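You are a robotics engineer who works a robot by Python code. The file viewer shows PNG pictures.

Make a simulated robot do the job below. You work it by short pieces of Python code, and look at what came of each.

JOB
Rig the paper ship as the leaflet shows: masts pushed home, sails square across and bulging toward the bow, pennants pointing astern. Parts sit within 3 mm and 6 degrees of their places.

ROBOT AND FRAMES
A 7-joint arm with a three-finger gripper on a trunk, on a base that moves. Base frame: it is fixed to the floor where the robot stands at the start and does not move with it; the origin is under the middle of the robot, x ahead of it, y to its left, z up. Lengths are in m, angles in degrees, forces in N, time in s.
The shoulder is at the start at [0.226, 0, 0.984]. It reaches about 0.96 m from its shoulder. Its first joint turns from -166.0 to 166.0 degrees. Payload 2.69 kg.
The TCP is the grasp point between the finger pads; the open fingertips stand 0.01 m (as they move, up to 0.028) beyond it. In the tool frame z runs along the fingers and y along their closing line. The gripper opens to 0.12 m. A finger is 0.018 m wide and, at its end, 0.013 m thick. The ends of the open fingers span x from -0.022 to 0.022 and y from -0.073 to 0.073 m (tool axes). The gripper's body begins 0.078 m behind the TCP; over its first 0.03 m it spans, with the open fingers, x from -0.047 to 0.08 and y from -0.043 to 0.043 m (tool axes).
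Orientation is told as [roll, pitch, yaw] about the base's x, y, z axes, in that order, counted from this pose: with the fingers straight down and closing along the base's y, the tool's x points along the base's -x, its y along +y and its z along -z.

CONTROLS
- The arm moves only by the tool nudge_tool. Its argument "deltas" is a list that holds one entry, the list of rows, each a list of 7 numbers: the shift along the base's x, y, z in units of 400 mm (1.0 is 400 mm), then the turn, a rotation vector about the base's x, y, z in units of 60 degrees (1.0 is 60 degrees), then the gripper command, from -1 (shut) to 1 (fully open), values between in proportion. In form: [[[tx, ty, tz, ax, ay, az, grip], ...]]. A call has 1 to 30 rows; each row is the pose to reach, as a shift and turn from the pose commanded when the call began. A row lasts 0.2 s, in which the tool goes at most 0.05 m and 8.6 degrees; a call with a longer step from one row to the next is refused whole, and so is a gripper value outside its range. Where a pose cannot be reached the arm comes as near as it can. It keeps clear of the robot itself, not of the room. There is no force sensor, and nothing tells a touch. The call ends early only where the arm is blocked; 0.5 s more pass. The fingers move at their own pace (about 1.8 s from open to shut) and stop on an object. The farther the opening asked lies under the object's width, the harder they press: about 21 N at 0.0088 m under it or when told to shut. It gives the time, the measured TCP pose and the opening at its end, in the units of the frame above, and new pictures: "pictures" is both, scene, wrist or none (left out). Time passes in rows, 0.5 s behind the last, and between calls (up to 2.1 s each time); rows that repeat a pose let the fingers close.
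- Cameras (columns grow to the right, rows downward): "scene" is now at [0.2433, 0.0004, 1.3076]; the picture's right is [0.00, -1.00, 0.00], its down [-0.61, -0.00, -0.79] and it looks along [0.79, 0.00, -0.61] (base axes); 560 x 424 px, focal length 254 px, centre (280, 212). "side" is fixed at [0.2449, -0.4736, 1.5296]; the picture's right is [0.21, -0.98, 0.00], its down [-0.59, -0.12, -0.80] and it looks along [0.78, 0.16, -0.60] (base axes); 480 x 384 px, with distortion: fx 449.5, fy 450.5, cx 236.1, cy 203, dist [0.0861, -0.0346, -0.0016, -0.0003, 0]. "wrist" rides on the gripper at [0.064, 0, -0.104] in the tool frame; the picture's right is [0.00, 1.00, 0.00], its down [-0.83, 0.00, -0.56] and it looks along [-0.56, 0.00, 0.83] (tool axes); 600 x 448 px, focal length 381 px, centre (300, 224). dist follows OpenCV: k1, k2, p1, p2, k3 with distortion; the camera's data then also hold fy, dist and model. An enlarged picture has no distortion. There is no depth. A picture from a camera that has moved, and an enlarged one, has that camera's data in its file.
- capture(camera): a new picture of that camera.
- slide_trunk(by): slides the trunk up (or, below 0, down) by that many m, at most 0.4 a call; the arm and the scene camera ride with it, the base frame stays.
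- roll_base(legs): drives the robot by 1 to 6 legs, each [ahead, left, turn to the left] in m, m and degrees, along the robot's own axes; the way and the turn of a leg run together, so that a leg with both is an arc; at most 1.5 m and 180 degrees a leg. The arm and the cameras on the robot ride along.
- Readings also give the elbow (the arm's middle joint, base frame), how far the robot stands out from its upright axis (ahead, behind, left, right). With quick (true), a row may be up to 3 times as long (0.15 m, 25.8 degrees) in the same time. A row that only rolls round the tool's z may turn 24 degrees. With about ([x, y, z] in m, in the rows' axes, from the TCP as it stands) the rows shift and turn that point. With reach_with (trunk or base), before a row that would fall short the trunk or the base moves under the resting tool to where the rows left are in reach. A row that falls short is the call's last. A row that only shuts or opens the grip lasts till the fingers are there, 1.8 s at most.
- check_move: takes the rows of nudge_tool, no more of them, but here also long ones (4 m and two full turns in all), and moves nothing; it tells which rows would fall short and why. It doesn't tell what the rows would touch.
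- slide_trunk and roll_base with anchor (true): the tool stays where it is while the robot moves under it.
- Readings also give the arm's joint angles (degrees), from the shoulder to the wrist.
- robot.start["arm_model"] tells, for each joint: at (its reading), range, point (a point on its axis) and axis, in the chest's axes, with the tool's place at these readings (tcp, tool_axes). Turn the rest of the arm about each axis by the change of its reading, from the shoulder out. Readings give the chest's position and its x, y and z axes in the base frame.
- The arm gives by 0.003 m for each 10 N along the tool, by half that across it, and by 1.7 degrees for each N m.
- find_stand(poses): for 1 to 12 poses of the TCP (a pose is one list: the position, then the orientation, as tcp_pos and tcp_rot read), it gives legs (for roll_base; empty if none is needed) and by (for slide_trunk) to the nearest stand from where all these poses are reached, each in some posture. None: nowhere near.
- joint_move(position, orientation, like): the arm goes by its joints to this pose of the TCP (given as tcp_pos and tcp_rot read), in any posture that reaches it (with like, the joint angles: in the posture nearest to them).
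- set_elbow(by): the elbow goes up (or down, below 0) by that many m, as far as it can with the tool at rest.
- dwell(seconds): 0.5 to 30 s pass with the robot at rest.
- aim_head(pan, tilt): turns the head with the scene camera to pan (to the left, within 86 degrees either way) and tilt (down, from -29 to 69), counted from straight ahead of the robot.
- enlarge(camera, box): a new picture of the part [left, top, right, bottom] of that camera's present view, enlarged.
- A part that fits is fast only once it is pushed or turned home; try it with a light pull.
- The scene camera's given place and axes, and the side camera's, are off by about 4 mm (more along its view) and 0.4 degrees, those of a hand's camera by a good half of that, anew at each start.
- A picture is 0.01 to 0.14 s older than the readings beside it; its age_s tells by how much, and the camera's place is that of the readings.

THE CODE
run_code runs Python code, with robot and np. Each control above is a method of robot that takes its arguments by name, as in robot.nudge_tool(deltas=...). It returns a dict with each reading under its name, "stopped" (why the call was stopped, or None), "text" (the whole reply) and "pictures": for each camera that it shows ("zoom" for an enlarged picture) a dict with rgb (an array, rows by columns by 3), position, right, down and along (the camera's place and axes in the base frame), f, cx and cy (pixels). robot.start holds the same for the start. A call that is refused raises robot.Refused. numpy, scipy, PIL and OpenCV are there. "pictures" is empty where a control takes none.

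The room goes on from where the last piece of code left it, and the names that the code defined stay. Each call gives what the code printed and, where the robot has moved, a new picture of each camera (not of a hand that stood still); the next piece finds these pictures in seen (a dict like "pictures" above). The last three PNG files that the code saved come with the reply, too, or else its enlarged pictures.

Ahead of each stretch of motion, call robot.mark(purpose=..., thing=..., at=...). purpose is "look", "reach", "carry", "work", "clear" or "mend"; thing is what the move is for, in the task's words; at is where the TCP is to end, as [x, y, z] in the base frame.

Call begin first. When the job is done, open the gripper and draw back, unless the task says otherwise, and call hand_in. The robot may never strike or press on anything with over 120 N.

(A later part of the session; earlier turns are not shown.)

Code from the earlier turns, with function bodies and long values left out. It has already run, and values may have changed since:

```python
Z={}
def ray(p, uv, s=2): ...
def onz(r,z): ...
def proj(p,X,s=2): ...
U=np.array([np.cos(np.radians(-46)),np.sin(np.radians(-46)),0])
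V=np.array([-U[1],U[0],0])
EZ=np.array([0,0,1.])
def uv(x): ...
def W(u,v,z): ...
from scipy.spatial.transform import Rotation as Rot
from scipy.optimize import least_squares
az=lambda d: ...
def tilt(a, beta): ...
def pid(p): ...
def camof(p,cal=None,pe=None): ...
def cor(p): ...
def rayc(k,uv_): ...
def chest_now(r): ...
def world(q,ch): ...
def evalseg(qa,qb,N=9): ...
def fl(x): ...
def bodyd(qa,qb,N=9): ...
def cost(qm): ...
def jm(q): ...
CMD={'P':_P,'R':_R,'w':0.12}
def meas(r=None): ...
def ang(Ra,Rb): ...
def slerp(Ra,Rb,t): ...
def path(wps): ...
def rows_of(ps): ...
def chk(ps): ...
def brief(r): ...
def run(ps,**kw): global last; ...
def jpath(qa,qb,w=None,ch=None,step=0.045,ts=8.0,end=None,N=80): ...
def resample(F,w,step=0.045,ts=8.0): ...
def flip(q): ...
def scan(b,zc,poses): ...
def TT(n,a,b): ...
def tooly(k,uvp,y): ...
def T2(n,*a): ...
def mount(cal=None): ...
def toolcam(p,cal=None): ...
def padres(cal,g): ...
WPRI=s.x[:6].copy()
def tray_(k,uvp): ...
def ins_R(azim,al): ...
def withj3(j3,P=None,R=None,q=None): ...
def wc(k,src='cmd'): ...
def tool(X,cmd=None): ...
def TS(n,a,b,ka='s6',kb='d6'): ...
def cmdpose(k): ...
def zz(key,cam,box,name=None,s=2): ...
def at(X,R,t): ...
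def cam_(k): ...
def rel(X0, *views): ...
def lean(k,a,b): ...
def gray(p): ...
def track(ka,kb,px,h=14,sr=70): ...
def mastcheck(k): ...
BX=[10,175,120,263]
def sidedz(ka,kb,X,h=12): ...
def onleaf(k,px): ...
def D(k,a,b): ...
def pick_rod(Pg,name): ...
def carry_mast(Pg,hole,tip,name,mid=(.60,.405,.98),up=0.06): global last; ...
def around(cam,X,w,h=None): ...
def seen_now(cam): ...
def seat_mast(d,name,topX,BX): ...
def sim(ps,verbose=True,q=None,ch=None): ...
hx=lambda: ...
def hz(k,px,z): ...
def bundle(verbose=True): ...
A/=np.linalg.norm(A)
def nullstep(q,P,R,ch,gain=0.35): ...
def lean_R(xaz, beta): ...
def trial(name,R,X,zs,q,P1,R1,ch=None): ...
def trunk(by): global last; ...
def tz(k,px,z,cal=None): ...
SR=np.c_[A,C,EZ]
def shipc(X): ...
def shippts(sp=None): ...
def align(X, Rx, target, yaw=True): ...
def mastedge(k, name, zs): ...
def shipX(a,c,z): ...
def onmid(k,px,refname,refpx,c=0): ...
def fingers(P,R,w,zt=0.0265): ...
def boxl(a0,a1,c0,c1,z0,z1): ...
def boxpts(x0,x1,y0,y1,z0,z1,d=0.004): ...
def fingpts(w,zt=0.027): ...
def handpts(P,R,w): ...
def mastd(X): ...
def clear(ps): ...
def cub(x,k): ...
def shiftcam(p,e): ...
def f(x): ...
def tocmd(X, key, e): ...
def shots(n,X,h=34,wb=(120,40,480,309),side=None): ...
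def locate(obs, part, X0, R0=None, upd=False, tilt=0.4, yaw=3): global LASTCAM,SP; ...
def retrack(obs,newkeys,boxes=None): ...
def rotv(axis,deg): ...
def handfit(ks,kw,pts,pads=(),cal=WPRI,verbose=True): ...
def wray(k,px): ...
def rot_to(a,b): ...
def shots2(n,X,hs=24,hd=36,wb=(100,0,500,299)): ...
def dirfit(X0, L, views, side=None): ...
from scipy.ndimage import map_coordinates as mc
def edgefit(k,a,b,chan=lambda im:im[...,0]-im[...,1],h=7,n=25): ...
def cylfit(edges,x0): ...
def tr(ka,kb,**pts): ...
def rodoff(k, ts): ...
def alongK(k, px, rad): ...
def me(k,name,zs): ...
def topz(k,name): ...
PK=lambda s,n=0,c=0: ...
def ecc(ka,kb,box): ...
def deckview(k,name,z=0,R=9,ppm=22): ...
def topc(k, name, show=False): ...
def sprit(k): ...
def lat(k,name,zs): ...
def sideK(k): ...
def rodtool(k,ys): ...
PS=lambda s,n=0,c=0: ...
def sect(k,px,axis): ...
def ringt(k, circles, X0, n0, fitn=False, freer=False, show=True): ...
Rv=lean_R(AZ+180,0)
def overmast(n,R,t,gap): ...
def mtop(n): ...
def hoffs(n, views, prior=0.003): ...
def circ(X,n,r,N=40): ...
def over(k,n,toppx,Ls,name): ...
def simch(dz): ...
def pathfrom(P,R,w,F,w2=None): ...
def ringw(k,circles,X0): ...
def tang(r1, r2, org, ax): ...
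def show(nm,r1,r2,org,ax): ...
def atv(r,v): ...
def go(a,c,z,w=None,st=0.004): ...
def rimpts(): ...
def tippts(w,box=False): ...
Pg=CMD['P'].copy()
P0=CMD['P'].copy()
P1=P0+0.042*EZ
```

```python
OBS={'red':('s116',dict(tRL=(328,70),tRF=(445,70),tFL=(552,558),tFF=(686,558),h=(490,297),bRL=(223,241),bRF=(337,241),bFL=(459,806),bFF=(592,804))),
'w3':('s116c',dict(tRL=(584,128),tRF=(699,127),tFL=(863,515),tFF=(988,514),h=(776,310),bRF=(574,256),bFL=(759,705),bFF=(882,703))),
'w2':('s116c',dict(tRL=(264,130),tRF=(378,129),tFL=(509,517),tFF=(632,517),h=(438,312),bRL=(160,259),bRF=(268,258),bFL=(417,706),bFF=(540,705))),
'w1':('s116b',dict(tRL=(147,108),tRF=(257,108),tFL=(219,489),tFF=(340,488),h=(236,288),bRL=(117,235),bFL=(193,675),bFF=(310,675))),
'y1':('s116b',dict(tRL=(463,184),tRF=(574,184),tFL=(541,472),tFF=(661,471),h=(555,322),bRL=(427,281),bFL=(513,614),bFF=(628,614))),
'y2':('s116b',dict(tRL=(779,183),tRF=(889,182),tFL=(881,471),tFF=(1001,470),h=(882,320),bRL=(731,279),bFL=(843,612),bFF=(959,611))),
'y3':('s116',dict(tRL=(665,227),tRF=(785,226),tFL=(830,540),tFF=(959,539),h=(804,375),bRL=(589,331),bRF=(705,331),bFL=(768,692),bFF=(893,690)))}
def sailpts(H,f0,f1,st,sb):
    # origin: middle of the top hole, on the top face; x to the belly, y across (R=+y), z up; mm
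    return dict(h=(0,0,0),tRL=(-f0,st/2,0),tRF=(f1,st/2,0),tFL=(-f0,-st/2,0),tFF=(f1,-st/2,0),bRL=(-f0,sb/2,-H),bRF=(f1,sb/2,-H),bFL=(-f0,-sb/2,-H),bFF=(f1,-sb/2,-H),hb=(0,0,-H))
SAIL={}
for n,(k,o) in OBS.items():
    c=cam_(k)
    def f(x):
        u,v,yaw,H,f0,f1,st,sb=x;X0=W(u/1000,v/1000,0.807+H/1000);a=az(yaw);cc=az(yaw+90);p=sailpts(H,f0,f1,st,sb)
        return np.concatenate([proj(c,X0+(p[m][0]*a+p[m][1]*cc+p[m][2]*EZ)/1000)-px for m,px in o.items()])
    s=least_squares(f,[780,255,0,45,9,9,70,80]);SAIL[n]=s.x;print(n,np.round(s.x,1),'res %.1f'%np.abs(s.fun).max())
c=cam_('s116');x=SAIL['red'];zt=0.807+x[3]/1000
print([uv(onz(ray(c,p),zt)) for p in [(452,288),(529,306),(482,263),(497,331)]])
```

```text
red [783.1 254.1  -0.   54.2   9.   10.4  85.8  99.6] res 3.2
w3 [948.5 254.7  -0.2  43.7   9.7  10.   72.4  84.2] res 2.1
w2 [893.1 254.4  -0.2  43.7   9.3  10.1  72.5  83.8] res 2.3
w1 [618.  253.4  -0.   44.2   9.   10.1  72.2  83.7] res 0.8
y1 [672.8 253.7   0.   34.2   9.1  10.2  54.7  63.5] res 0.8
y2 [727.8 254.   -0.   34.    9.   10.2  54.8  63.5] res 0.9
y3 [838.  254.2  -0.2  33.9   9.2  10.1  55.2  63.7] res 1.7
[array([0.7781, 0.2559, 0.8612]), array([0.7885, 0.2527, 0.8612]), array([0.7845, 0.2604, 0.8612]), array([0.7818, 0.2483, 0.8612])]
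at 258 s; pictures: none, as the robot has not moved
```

```python
def ztip(w): return 0.0267-1.557*(max(w,0.0155)-0.0155)**2
def holet(beta,w,a_s=0.0065,d=0.0033):
    b=np.radians(beta);return np.array([-0.009-a_s*np.cos(b)+d*np.sin(b),-0.0003,ztip(w)-a_s*np.sin(b)-d*np.cos(b)])
def sailX(n): x=SAIL[n];return W(x[0]/1000,x[1]/1000,0.807+x[3]/1000)
beta=38;Rs=tilt(U,beta);th=holet(beta,0.086);print(th)
Pg=at(sailX('red')-0.0016*U,Rs,th);Ppre=Pg+0.028*EZ
P0=CMD['P'].copy()
F=[(P0,Rv),(W(0.275,0.41,1.06),Rv),(W(0.44,0.38,1.055),slerp(Rv,Rs,0.25)),(W(0.66,0.29,0.99),slerp(Rv,Rs,0.8)),(Pg+0.055*EZ-0.01*U,Rs),(Ppre,Rs)]
ps=resample(F,0.096);ps=[(p[0],p[1],0.026 if i<5 else 0.096) for i,p in enumerate(ps)]
q=sim(ps);clear(ps);print(robot.check_move(deltas=[rows_of(ps+[(Pg,Rs,0.096)])])['text'])
Rm=tilt(A,beta);PM=at(mtop('M')+0.060*EZ,Rm,th)
F2=[(Pg,Rs),(Pg+0.065*EZ,Rs),(W(0.62,0.38,1.06),Rm),(PM+0.1*A,Rm),(PM,Rm),(PM-0.065*EZ,Rm)]
sim(resample(F2,0.084),q=q);print(uv(PM))
```

```text
[-0.0121 -0.0003  0.0124]
sim: n 15 q [  92.   83.  -74.   88.  122. -106.   96.] elbow [ 0.8581 -0.0886  0.998 ] min elbow z 0.998 leaf 0.112 err 0.0000 wrist top 1.295 margin 6
hand: leaflet 0.088 masts mm {'A': np.float64(23.7), 'M': np.float64(25.2), 'F': np.float64(29.5)} lowest z 0.8716
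every row is in reach
sim: n 16 q [ 36. 106. -76.  75. 126. -78. 140.] elbow [0.6709 0.1862 1.1382] min elbow z 1.012 leaf 0.163 err 0.0000 wrist top 1.317 margin 9
[0.3161 0.4717 1.1319]
at 258 s; pictures: scene, wrist, side
```

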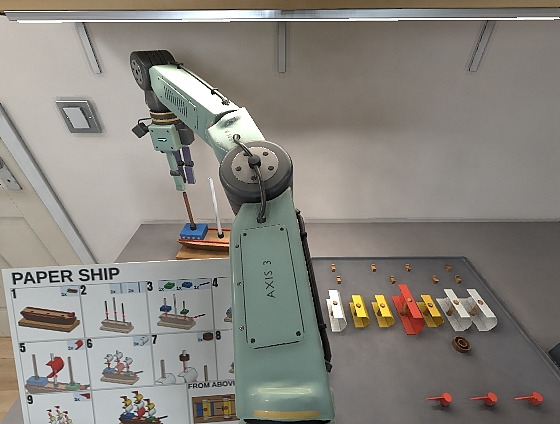

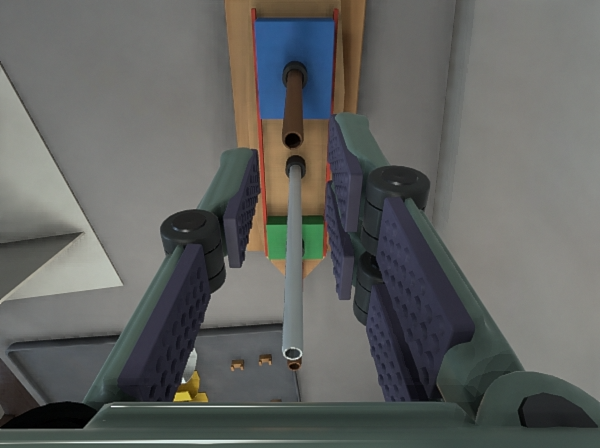

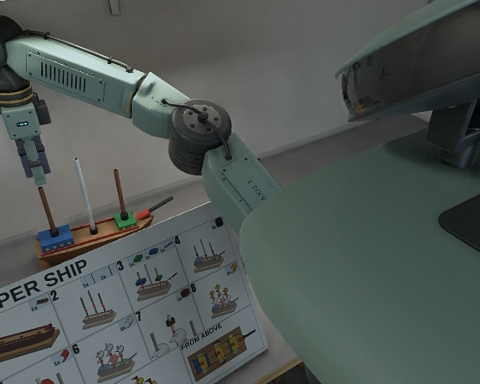

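```python
robot.mark(purpose='reach',thing='red sail',at=fl(Ppre))
run(ps)
zz('d117','side',list(BX));print(me('d117','A',[0.045,0.06,0.09,0.11,0.135]),topc('d117','A'))
shots2(117,sailX('red')+0.01*EZ,hs=42,hd=0,wb=(100,70,500,369))
```

```text
t 261.8 tcp [0.7807 0.252  0.9056] dev mm(u,v,z) [ 1.1 -2.3 -0.8] rot dev 0.18 w 0.0958 q [92.5, 86.1, -77.0, 88.0, 124.6, -103.2, 93.7] elbow [ 0.8562 -0.0942  1.012 ] chest z 1.0295 stopped None
 -0.41  -0.48  -0.55  -0.61  -0.67 (-0.61, 0.01)
at 262 s; pictures: scene, wrist, side, s117.png, w117.png
```

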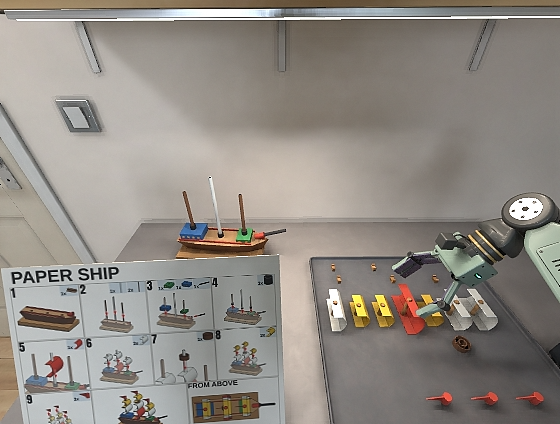

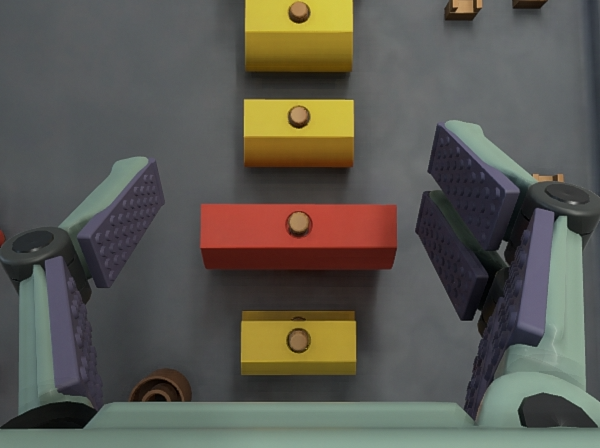

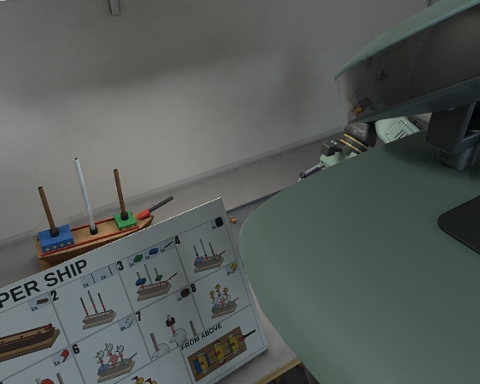

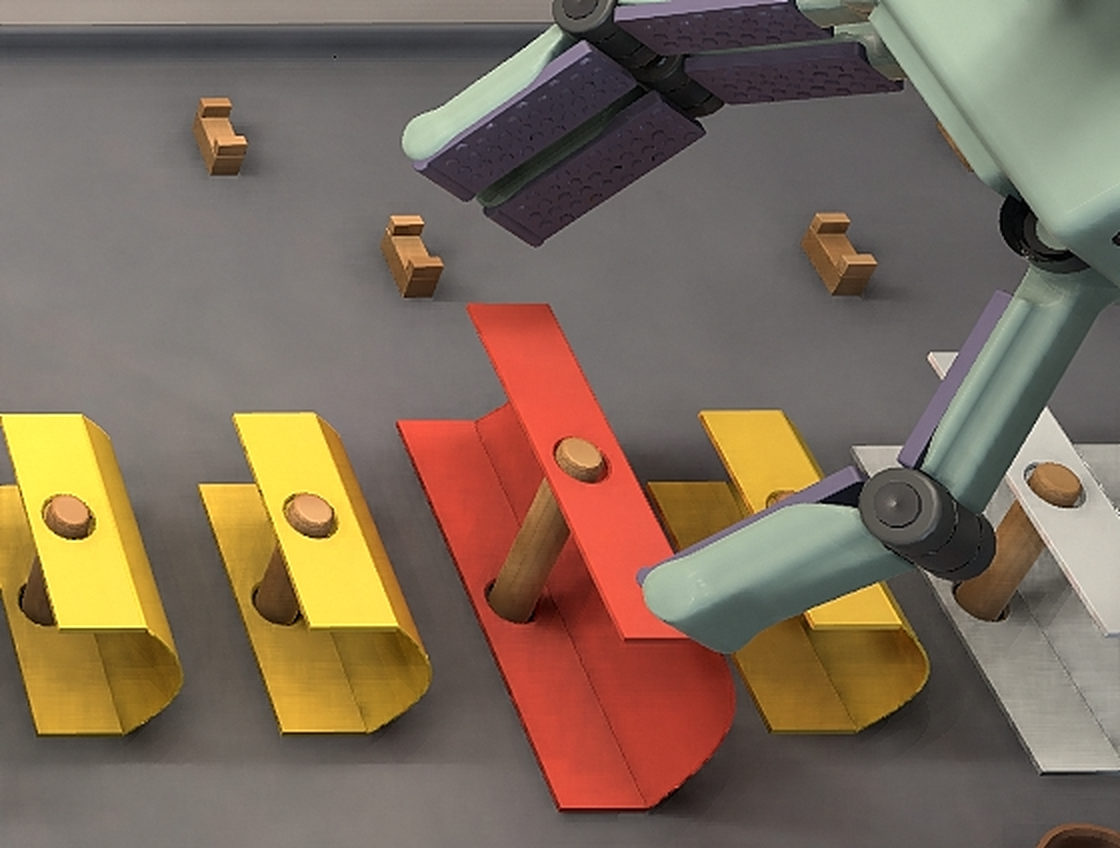

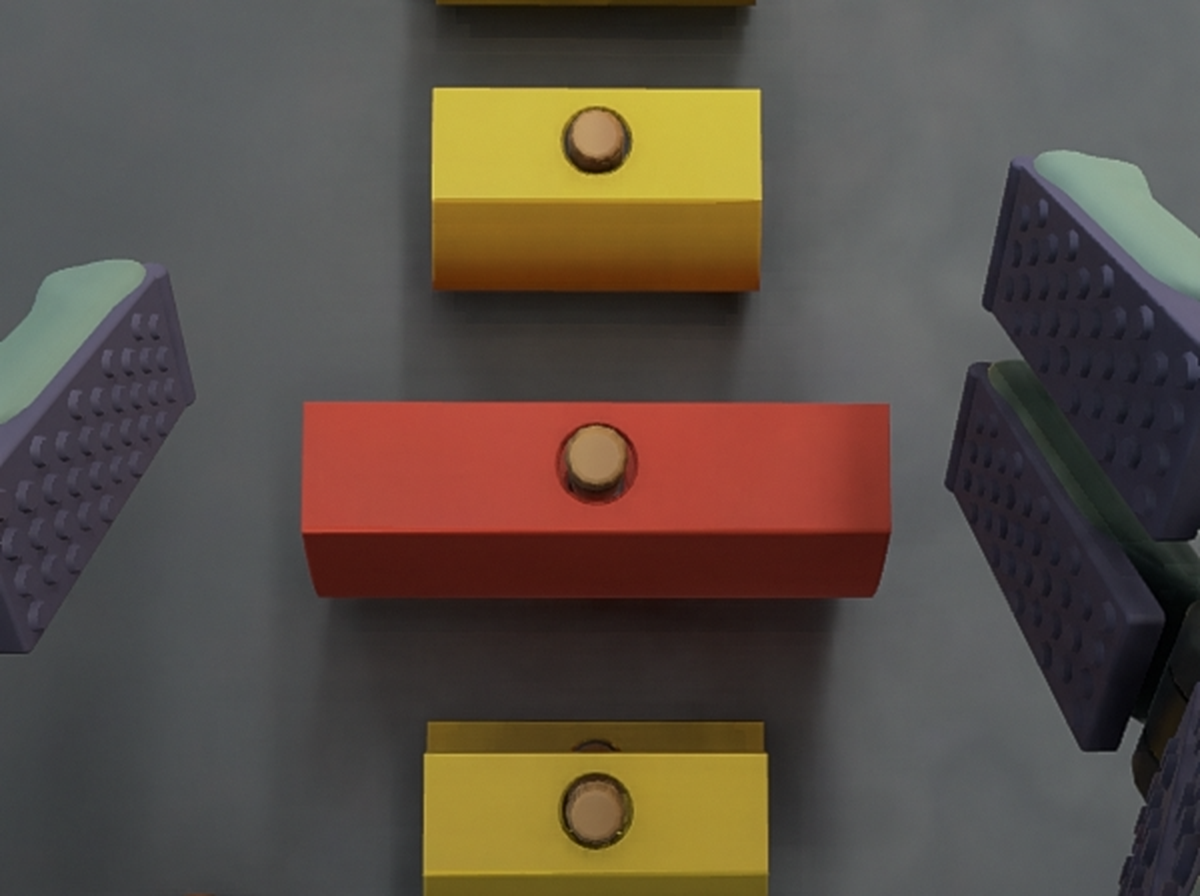

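```python
res={}
for n,(cx,cy) in dict(A=(40,188),F=(115,170),M=(76,159)).items():
    o=[]
    for dx,dy in [(0,0),(3,1),(-2,2),(1,-3),(-3,-1)]:
        x0=max(0,cx-36+dx);zz('dt','side',[x0,cy-28+dy,x0+75,cy+32+dy]);o.append(topc('dt',n))
    res[n]=o;print(n,o,np.mean(o,0))
zz('dr','side',[28,198,168,270],'a.png')
```

```text
A [(-0.58, -0.02), (-0.6, -0.04), (-0.71, 0.07), (-0.62, 0.02), (-0.71, 0.06)] [-0.644  0.018]
F [(-0.41, 0.5), (-0.42, 0.48), (-0.41, 0.51), (-0.43, 0.59), (-0.42, 0.45)] [-0.418  0.506]
M [(-0.69, -0.1), (-0.62, -0.25), (-0.74, -0.22), (-0.76, -0.28), (-0.71, -0.11)] [-0.704 -0.192]
at 262 s; pictures: a.png
```

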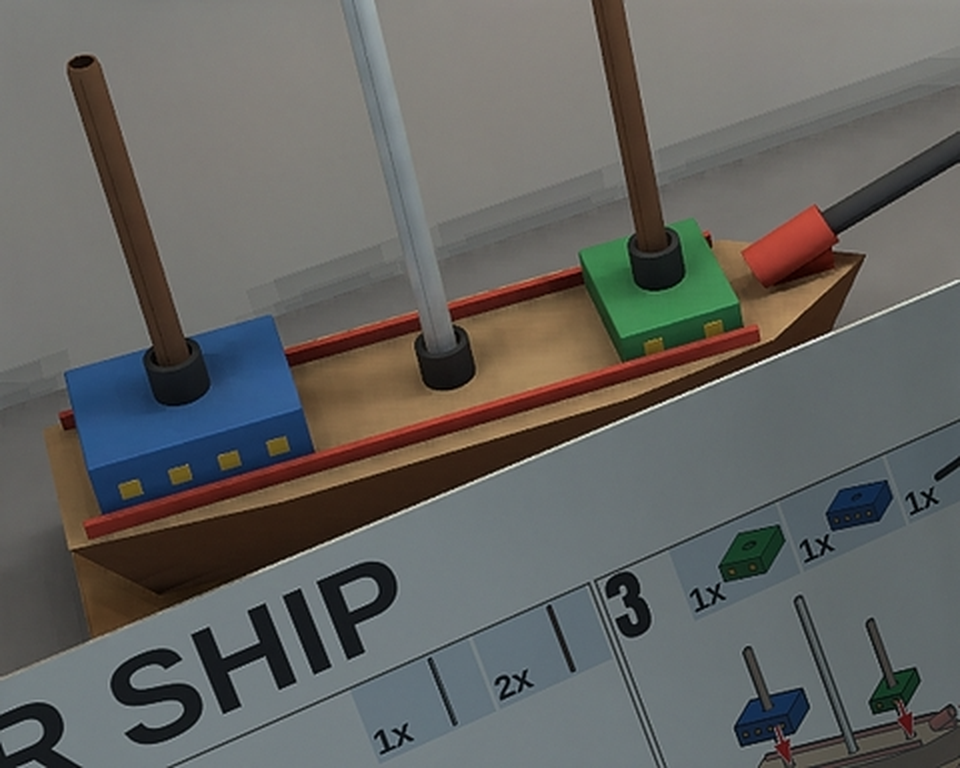

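```python
def railfit(k,z=0.0,c0=-25,sign=1):
    c=cam_(k);im=Z[k]['rgb'].astype('f4');out=[]
    for a in np.arange(-105,92,2.0):
        cs=np.arange(c0-9,c0+16,0.05);X=np.array([shipX(a,cc,z) for cc in cs]);d=X-c['position'];zc=d@c['along']
        x=d@c['right']/zc*c['f']+c['cx']-.5;y=d@c['down']/zc*c['f']+c['cy']-.5
        r=mc(im[...,0],[y,x],order=1);g=mc(im[...,1],[y,x],order=1);v=np.gradient(g)
        i0=np.argmin(g/r);j=np.argmin(v[:i0]) if i0>5 else 0
        lo,hi=max(0,j-22),j+23;w_=np.maximum(-v[lo:hi],0);out.append((a,(w_@cs[lo:hi])/w_.sum()))
    out=np.array(out);p=np.polyfit(out[:,0],out[:,1],1);m=np.abs(np.polyval(p,out[:,0])-out[:,1])<0.3;p=np.polyfit(out[m,0],out[m,1],1)
    return p,m.mean(),np.std(np.polyval(p,out[m,0])-out[m,1])
for b in ([28,198,168,270],[30,200,145,270],[33,196,150,268]):
    zz('dr','side',b);p,m,s=railfit('dr');print(p,m,s,'over 150 mm %.2f'%(p[0]*150))
print([me('dr','A',[0.045,0.06,0.075,0.09])])
```

```text
[  0.0025 -29.4237] 1.0 0.09399209587177478 over 150 mm 0.37
[  0.0022 -29.4577] 1.0 0.07109041654736777 over 150 mm 0.33
[  0.0022 -29.4107] 1.0 0.07234682738440042 over 150 mm 0.33
[' -0.39  -0.43  -0.50  -0.52']
at 262 s; pictures: 662_zoom.png, 663_zoom.png, 664_zoom.png
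```

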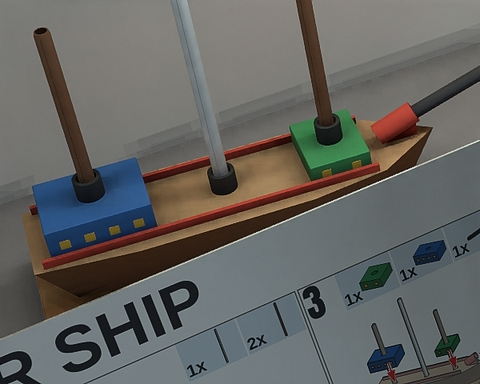

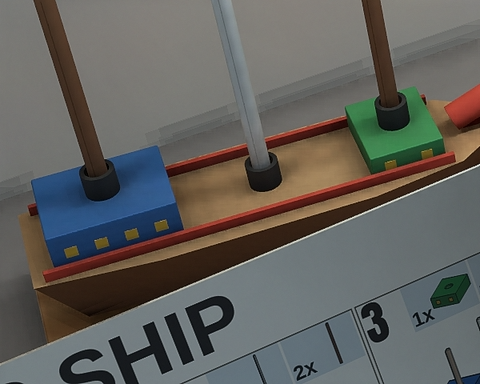

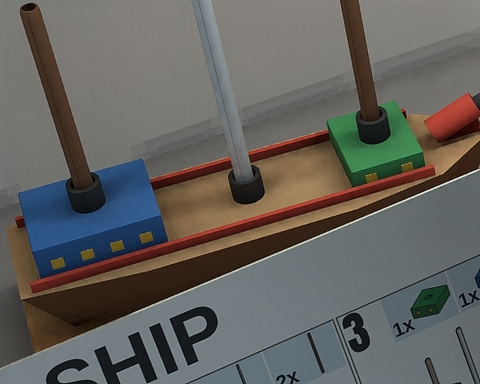

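```python
DIM={'red':(54.2,9.0,10.2,85.8,99.6),'w':(44.0,9.0,10.2,72.3,83.8),'y':(34.0,9.0,10.2,54.8,63.5)}
def sailfit(k,kind,obs,t0,beta,sig=(1.0,1.0,3)):
    # sail's top hole and axes in the tool frame; sig: prior on roll, pitch, yaw (deg) from the nominal lean
    c=toolcam(Z[k],WPRI);p=sailpts(*DIM[kind]);R0=tilt(U,beta).T@np.c_[U,V,EZ]
    def f(x):
        R_=R0@Rot.from_rotvec(x[3:]).as_matrix()
        return np.concatenate([(proj(c,x[:3]+R_@np.array(p[m])/1000)-px)/1.0 for m,px in obs.items()]+[np.degrees(x[3:])/sig])
    s=least_squares(f,np.r_[t0,0,0,0],x_scale=0.001);x=s.x
    print('hole in tool mm',np.round(x[:3]*1000,2),'roll,pitch,yaw',np.round(np.degrees(x[3:]),2),'res %.1f'%np.abs(s.fun[:-3]).max())
    return x[:3],R0@Rot.from_rotvec(x[3:]).as_matrix()
def ony(k,px,y):
    o,d=ray(toolcam(Z[k],WPRI),px);return np.round((o+d*(y-o[1])/d[1])*1000,1)
t,Rt=sailfit('w117','red',dict(tFL=(304,402),tRL=(889,405),tFF=(302,531),tRF=(892,532),h=(597,463)),th+Rs.T@(-0.028*EZ),beta,sig=(0.4,0.4,2))
print('cmd frame',uv(CMD['P']+Rs@t))
for px,y in [((194,403),-0.048),((163,268),-0.048),((1013,160),0.0475),((984,305),0.0475),((970,366),0.0475),((946,487),0.0475)]:print(ony('w117',px,y))
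print(ztip(0.096))
```

```text
hole in tool mm [-28.97   1.9   33.93] roll,pitch,yaw [-0.11 -0.07 -0.17] res 2.1
cmd frame [0.7815 0.2563 0.8618]
[ -8.7 -48.   16.9]
[  9.4 -48.   16.8]
[22.  47.5 17.3]
[ 4.6 47.5 17.1]
[-3.8 47.5 17.5]
[-21.6  47.5  17.3]
0.01661025075
at 262 s; pictures: none, as the robot has not moved
```

```python
def ztip(w): return 0.0271-1.557*(max(w,0.0155)-0.0155)**2
th=holet(beta,0.086)
Pg=CMD['P']+Rs@(t-th)-0.0008*V;print(uv(Pg))
robot.mark(purpose='reach',thing='red sail',at=fl(Pg))
run(path([(Pg+0.008*EZ,Rs,0.096,0.02),(Pg,Rs,0.096,0.004)]))
shots2(118,sailX('red'),hs=36,hd=0,wb=(120,90,480,359))
```

```text
[0.7798 0.2558 0.8793]
t 262.8 tcp [0.779  0.2546 0.8805] dev mm(u,v,z) [-0.8 -1.1  1.2] rot dev 0.31 w 0.0958 q [92.6, 84.9, -79.3, 88.4, 123.0, -101.3, 92.4] elbow [ 0.8569 -0.0966  1.0048] chest z 1.0285 stopped None
at 263 s; pictures: scene, wrist, side, s118.png, w118.png
```

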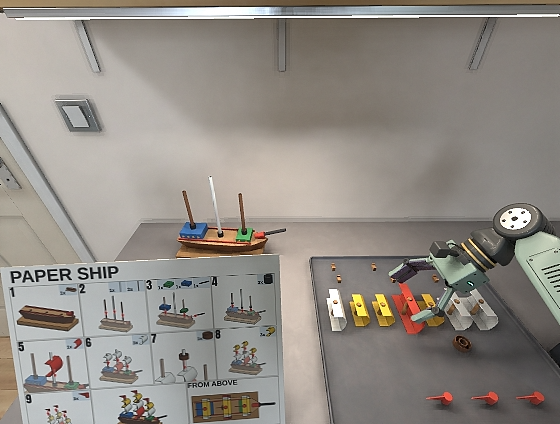

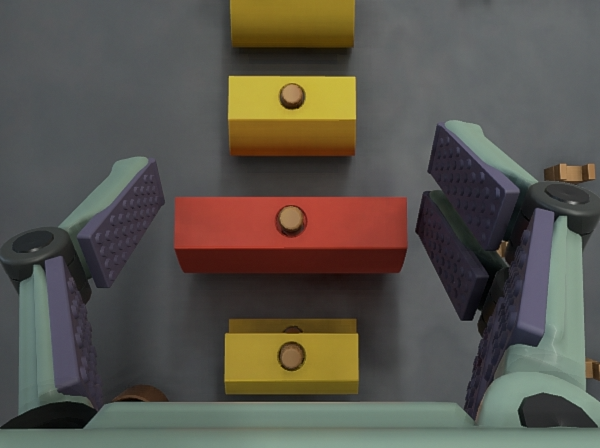

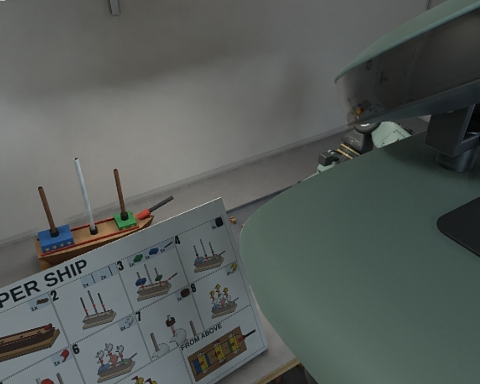

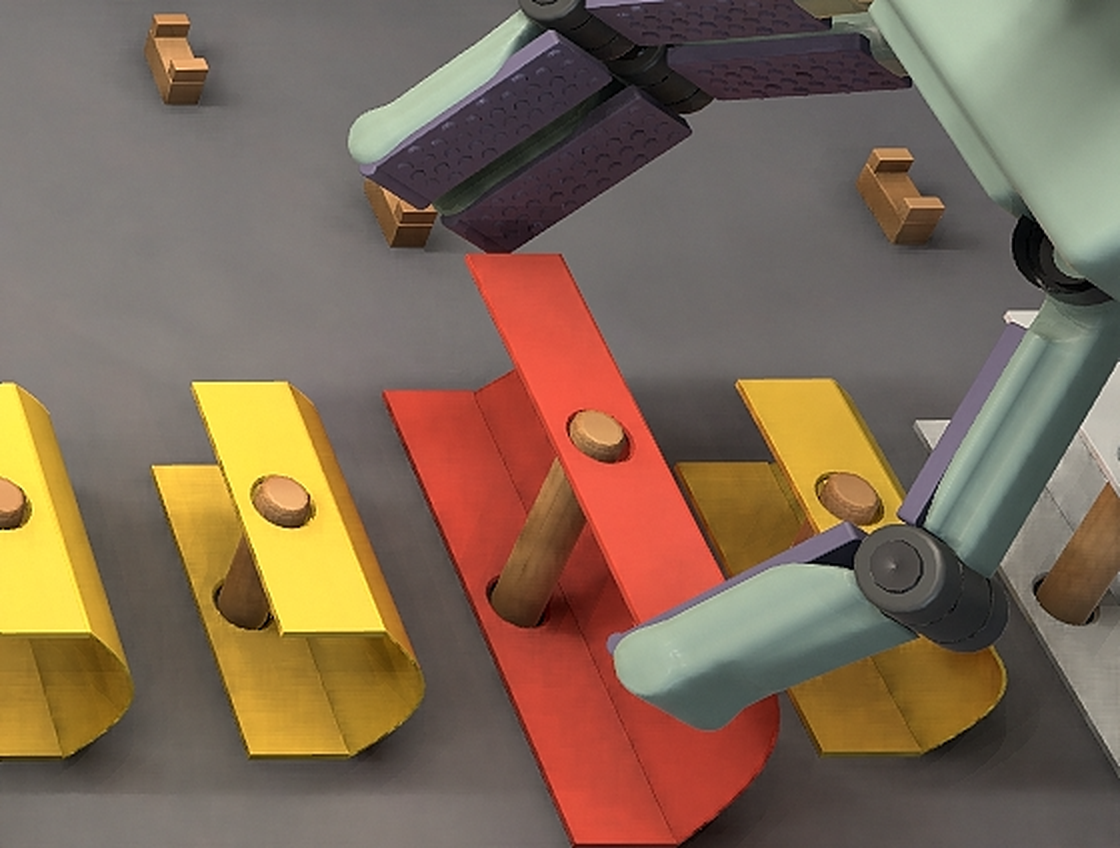

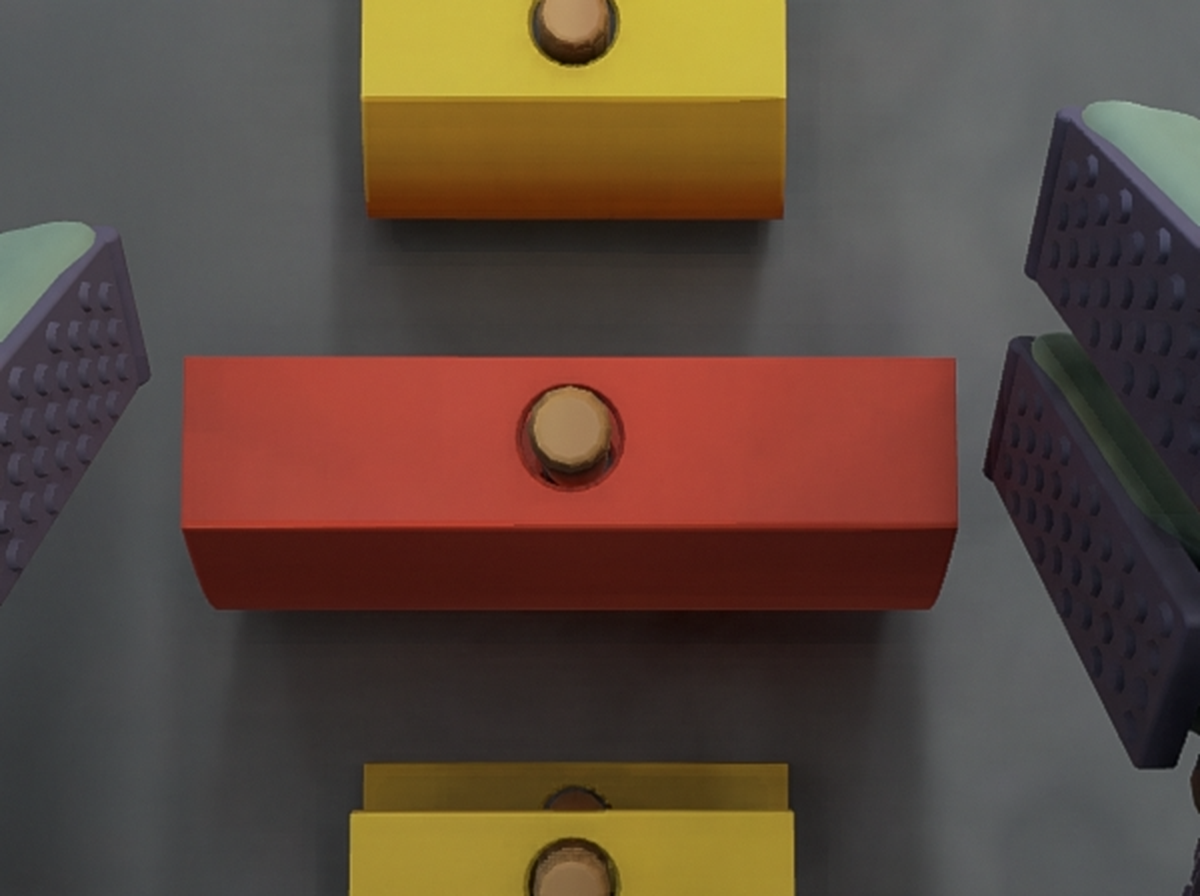

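```python
t,Rt=sailfit('w118','red',dict(tFL=(185,357),tRL=(955,358),tFF=(183,525),tRF=(958,526),h=(570,438)),th,beta,sig=(0.4,0.4,2))
def cornerin(t,Rt,w,x=-0.009):return np.round(Rt.T@(np.array([x,0,ztip(w)])-t)*1000,1)
print('single corner in sail',cornerin(t,Rt,0.086),'double corner',cornerin(t,Rt,0.096,-0.022))
def onv(r,v):
    o,d=r;return o+d*(v-uv(o)[1])/(d@V)
cs=cam_('s118');X0=onz(ray(cs,(468,254)),0.8612);X1=onz(ray(cs,(560,254)),0.8612);print(uv(X0),uv(X1))
for px in [(441,221),(360,171),(424,207)]:
    X=onv(ray(cs,px),uv(X0)[1]+0.0047);print(px,np.round(np.array([(X-X0)@U-0.009,(X-X0)[2]])*1000,1))
print([cornerin(t,Rt,0.096,x) for x in (-0.004,0.022,0.004)])
```

```text
hole in tool mm [-13.54  -1.    13.2 ] roll,pitch,yaw [ 0.03  0.09 -0.07] res 2.6
single corner in sail [-7.4  1.  -2.1] double corner [ 4.3  1.  -8.2]
[0.7747 0.297  0.8612] [0.7932 0.2969 0.8612]
(441, 221) [-13.9   4.4]
(360, 171) [-34.   19.7]
(424, 207) [-18.4   8.7]
[array([-9.9,  1. ,  2.9]), array([-30.4,   1. ,  18.8]), array([-16.2,   1. ,   7.8])]
at 263 s; pictures: none, as the robot has not moved
```

```python
Pg=CMD['P']+0.0012*U-0.0007*V-0.0012*EZ
run(path([(Pg,Rs,0.096),(Pg,Rs,0.0835)]))
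shots2(119,sailX('red'),hs=36,hd=0,wb=(120,90,480,359))
```

```text
t 263.4 tcp [0.7796 0.2542 0.8791] dev mm(u,v,z) [-1.5 -0.9  1. ] rot dev 0.34 w 0.086 q [92.7, 84.8, -79.3, 88.3, 122.8, -101.4, 92.2] elbow [ 0.857  -0.0959  1.0025] chest z 1.0285 stopped None
at 263 s; pictures: scene, wrist, side, s119.png, w119.png
```

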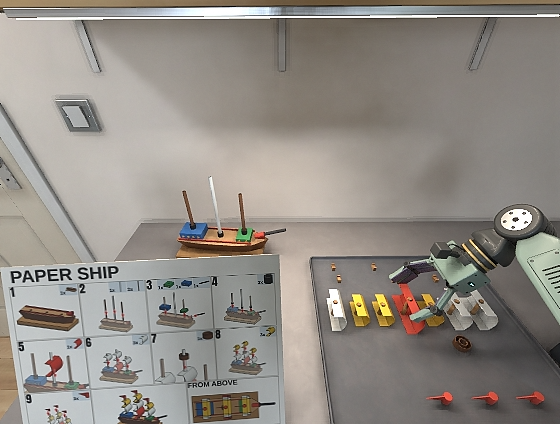

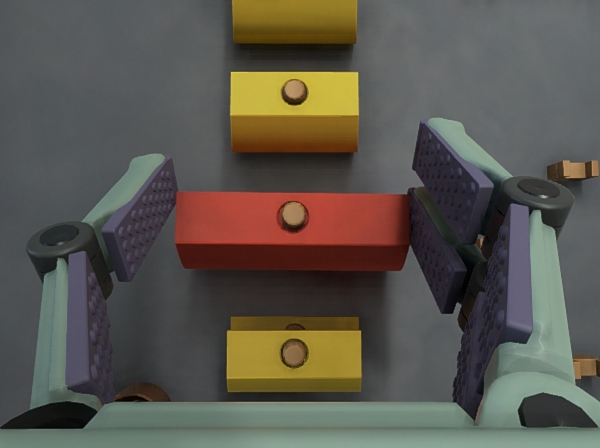

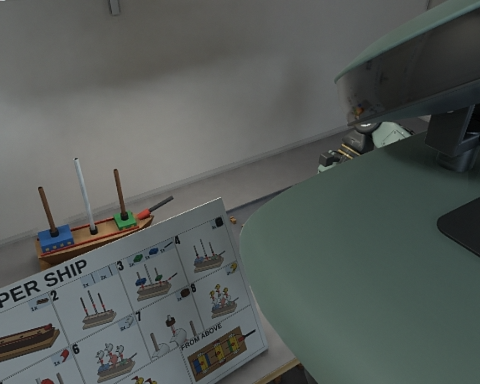

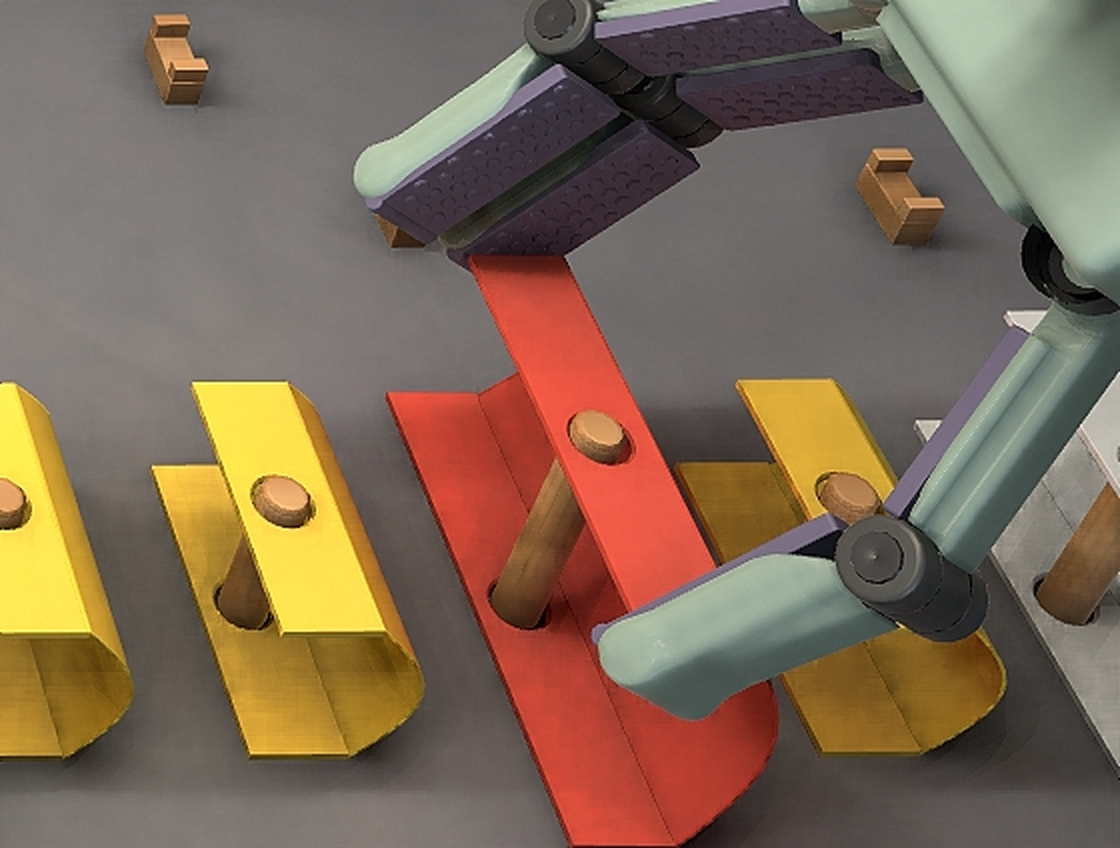

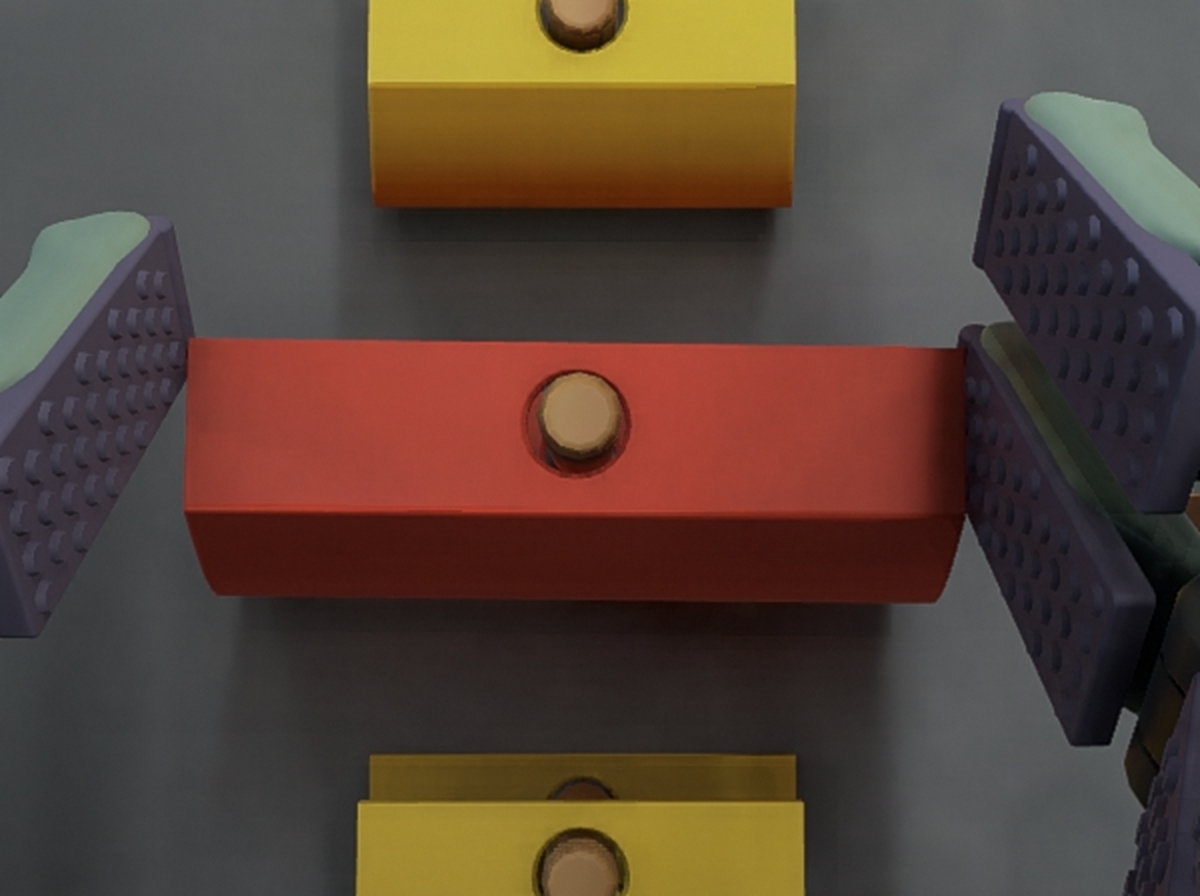

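```python
P1=CMD['P']+0.066*EZ
robot.mark(purpose='carry',thing='red sail',at=fl(P1))
run(path([(CMD['P']+0.008*EZ,Rs,None),(P1,Rs,None,0.015)]))
shots2(120,sailX('red')+0.045*EZ,hs=36,hd=0,wb=(120,90,480,359))
zz('w120b','wrist',[254,186,334,246],'w120b.png')
```

```text
t 265.0 tcp [0.7806 0.2554 0.9446] dev mm(u,v,z) [-0.4  0.4  0.5] rot dev 0.31 w 0.086 q [91.4, 89.7, -74.9, 86.3, 127.7, -105.0, 95.2] elbow [ 0.8569 -0.0872  1.04  ] chest z 1.0323 stopped None
at 265 s; pictures: scene, wrist, side, s120.png, w120.png, w120b.png
```

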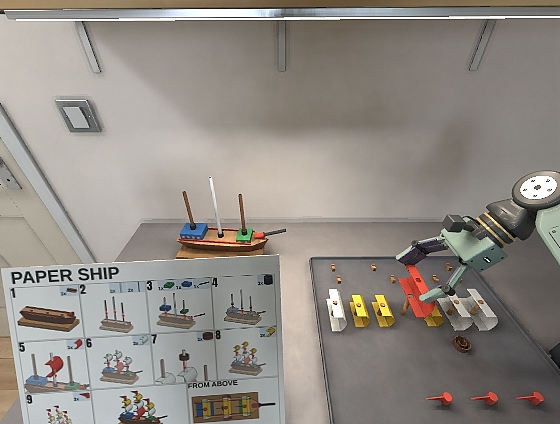

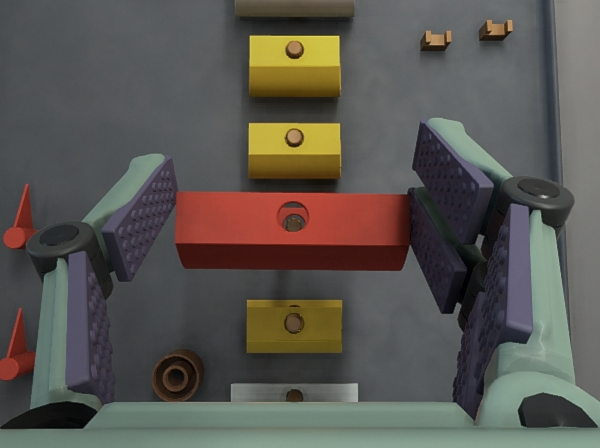

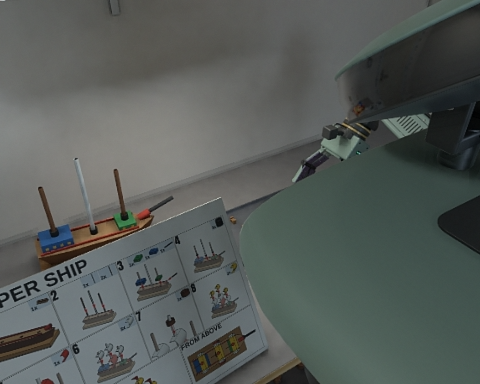

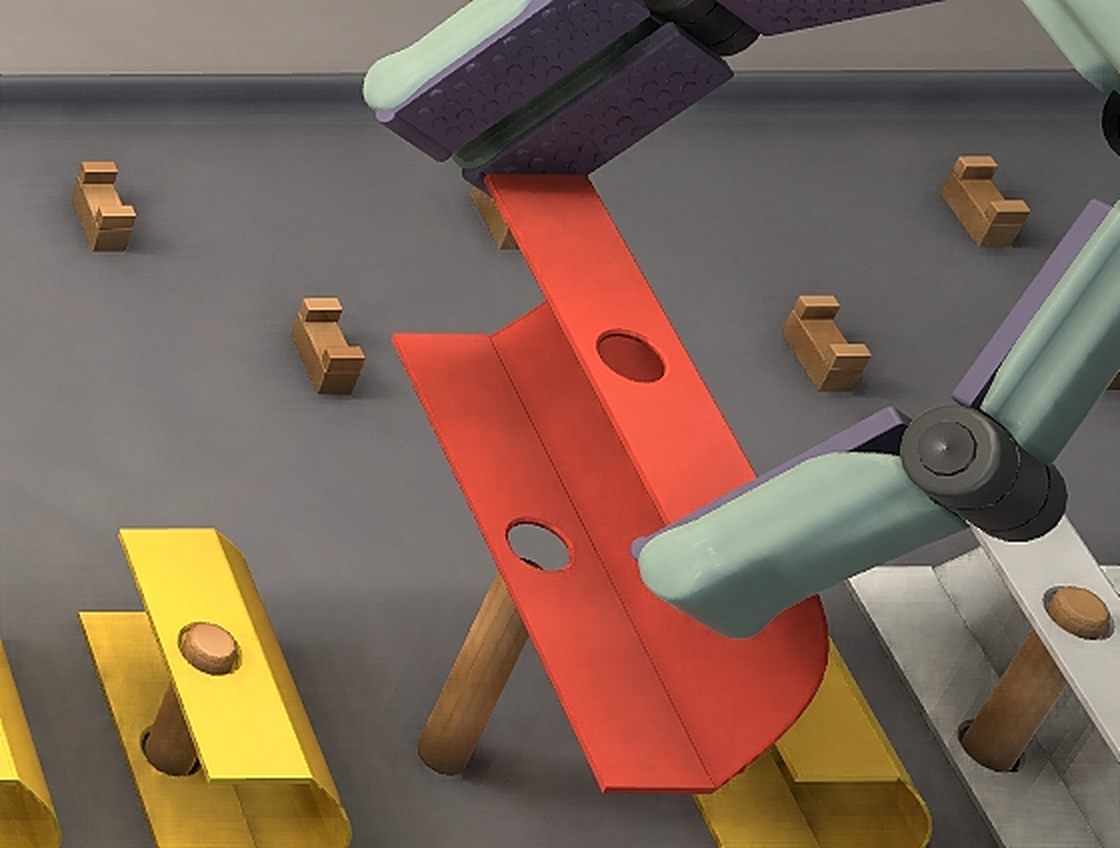

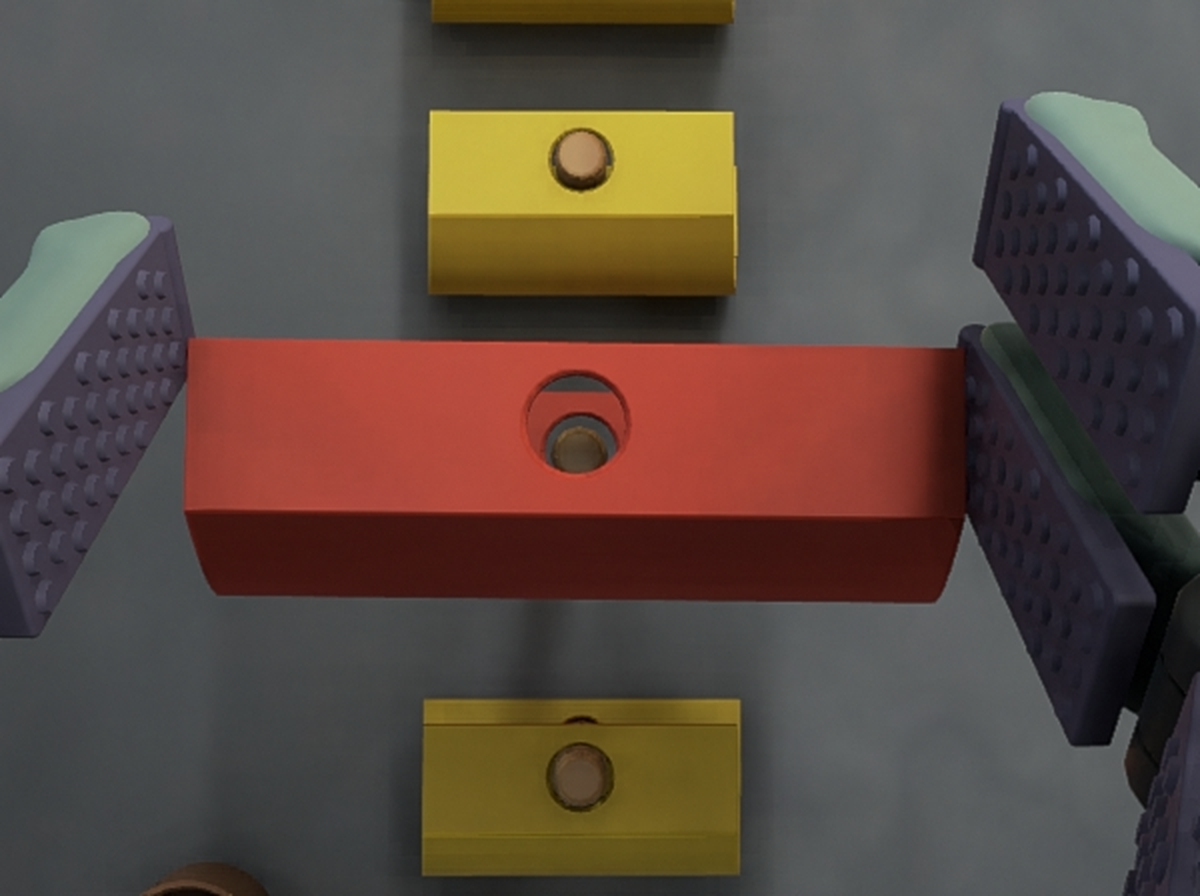

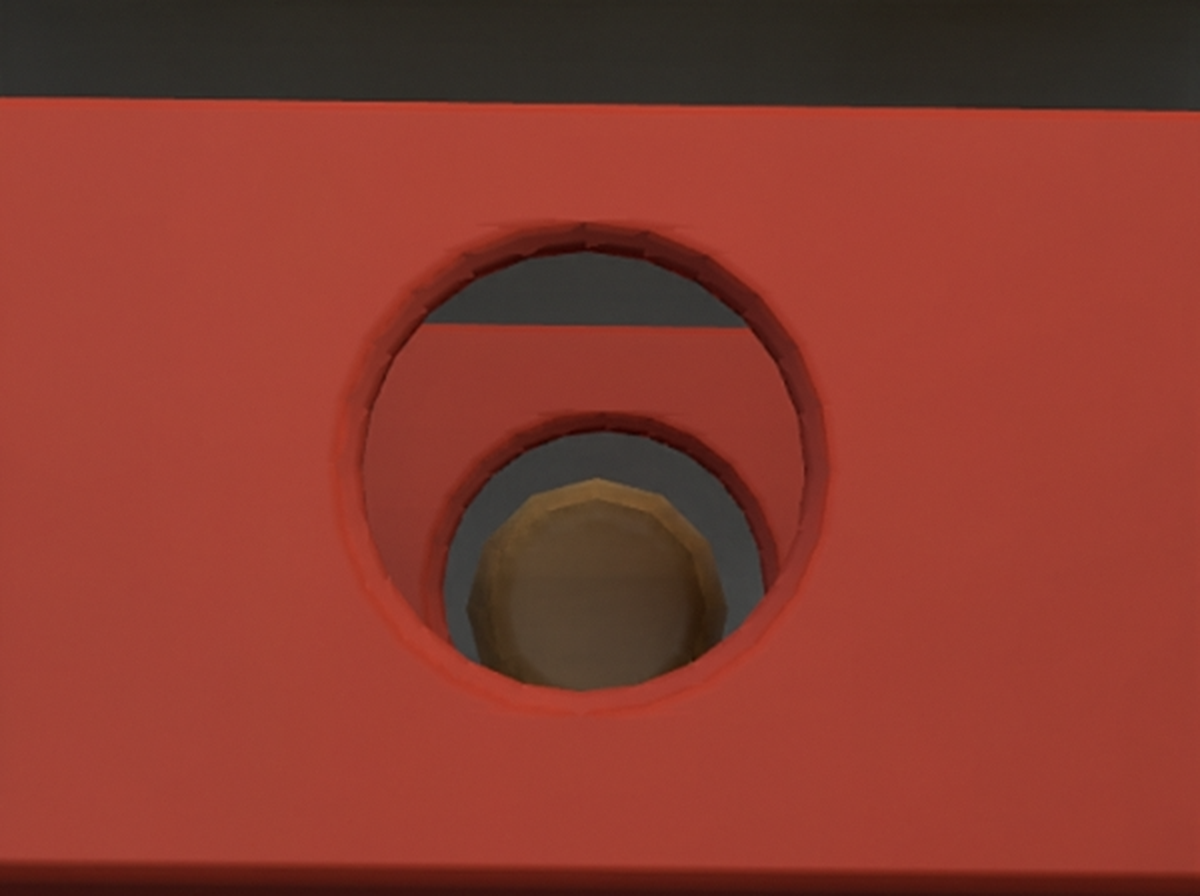

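```python
def cv(ka,px,kb):
    # pixel of picture ka in picture kb (same camera pose)
    a,b=Z[ka],Z[kb];return tuple(2*((px[i]/2-a[n])/a['f']*b['f']+b[n]) for i,n in enumerate(('cx','cy')))
t,Rt=sailfit('w120','red',dict(tFL=(189,338),tRL=(963,349),tFF=(185,511),tRF=(965,517),h=cv('w120b',(582,467),'w120'),hb=cv('w120b',(604,590),'w120')),th,beta,sig=(2,2,3))
ts,Rts=t,Rt;Hs=0.0542
Rm=SR@Rts.T;print(ang(Rm,tilt(A,beta)))
tbh=ts-Hs*Rts[:,2]-0.001*Rts[:,2]
dM=np.array(SR@[-0.0007,-0.0018,-0.0018])
PM=at(mtop('M')-dM+0.005*EZ,Rm,tbh);print(uv(PM))
P0=CMD['P'].copy()
F=[(P0,Rs),(P0+0.03*EZ-0.01*U,Rs),(W(0.64,0.38,1.06),Rm),(PM+0.14*A-0.006*EZ,Rm),(PM+0.04*A+0.001*EZ,Rm),(PM,Rm)]
ps=resample(F,CMD['w'],step=0.04);sim(ps);clear(ps);chk(ps)
print([(np.round(shipc(p[0]+p[1]@tbh)*1000)).tolist() for p in ps])
```

```text
hole in tool mm [-11.86  -0.32  13.25] roll,pitch,yaw [-0.3   0.87 -0.59] res 2.5
1.092907670748541
[0.3175 0.4733 1.1344]
sim: n 15 q [ 32. 111. -73.  65. 129. -86. 139.] elbow [0.6418 0.186  1.1719] min elbow z 1.060 leaf 0.158 err 0.0000 wrist top 1.323 margin 10
hand: leaflet 0.171 masts mm {'A': np.float64(123.5), 'M': np.float64(59.7), 'F': np.float64(98.0)} lowest z 0.9424
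every row is in reach
[[467.0, -167.0, 44.0], [439.0, -145.0, 60.0], [412.0, -123.0, 77.0], [384.0, -102.0, 94.0], [357.0, -80.0, 110.0], [329.0, -59.0, 127.0], [294.0, -48.0, 140.0], [259.0, -36.0, 152.0], [224.0, -25.0, 165.0], [189.0, -14.0, 177.0], [154.0, -3.0, 190.0], [117.0, 2.0, 197.0], [78.0, 2.0, 199.0], [39.0, 2.0, 202.0], [0.0, 2.0, 201.0]]
at 265 s; pictures: scene, wrist, side
```

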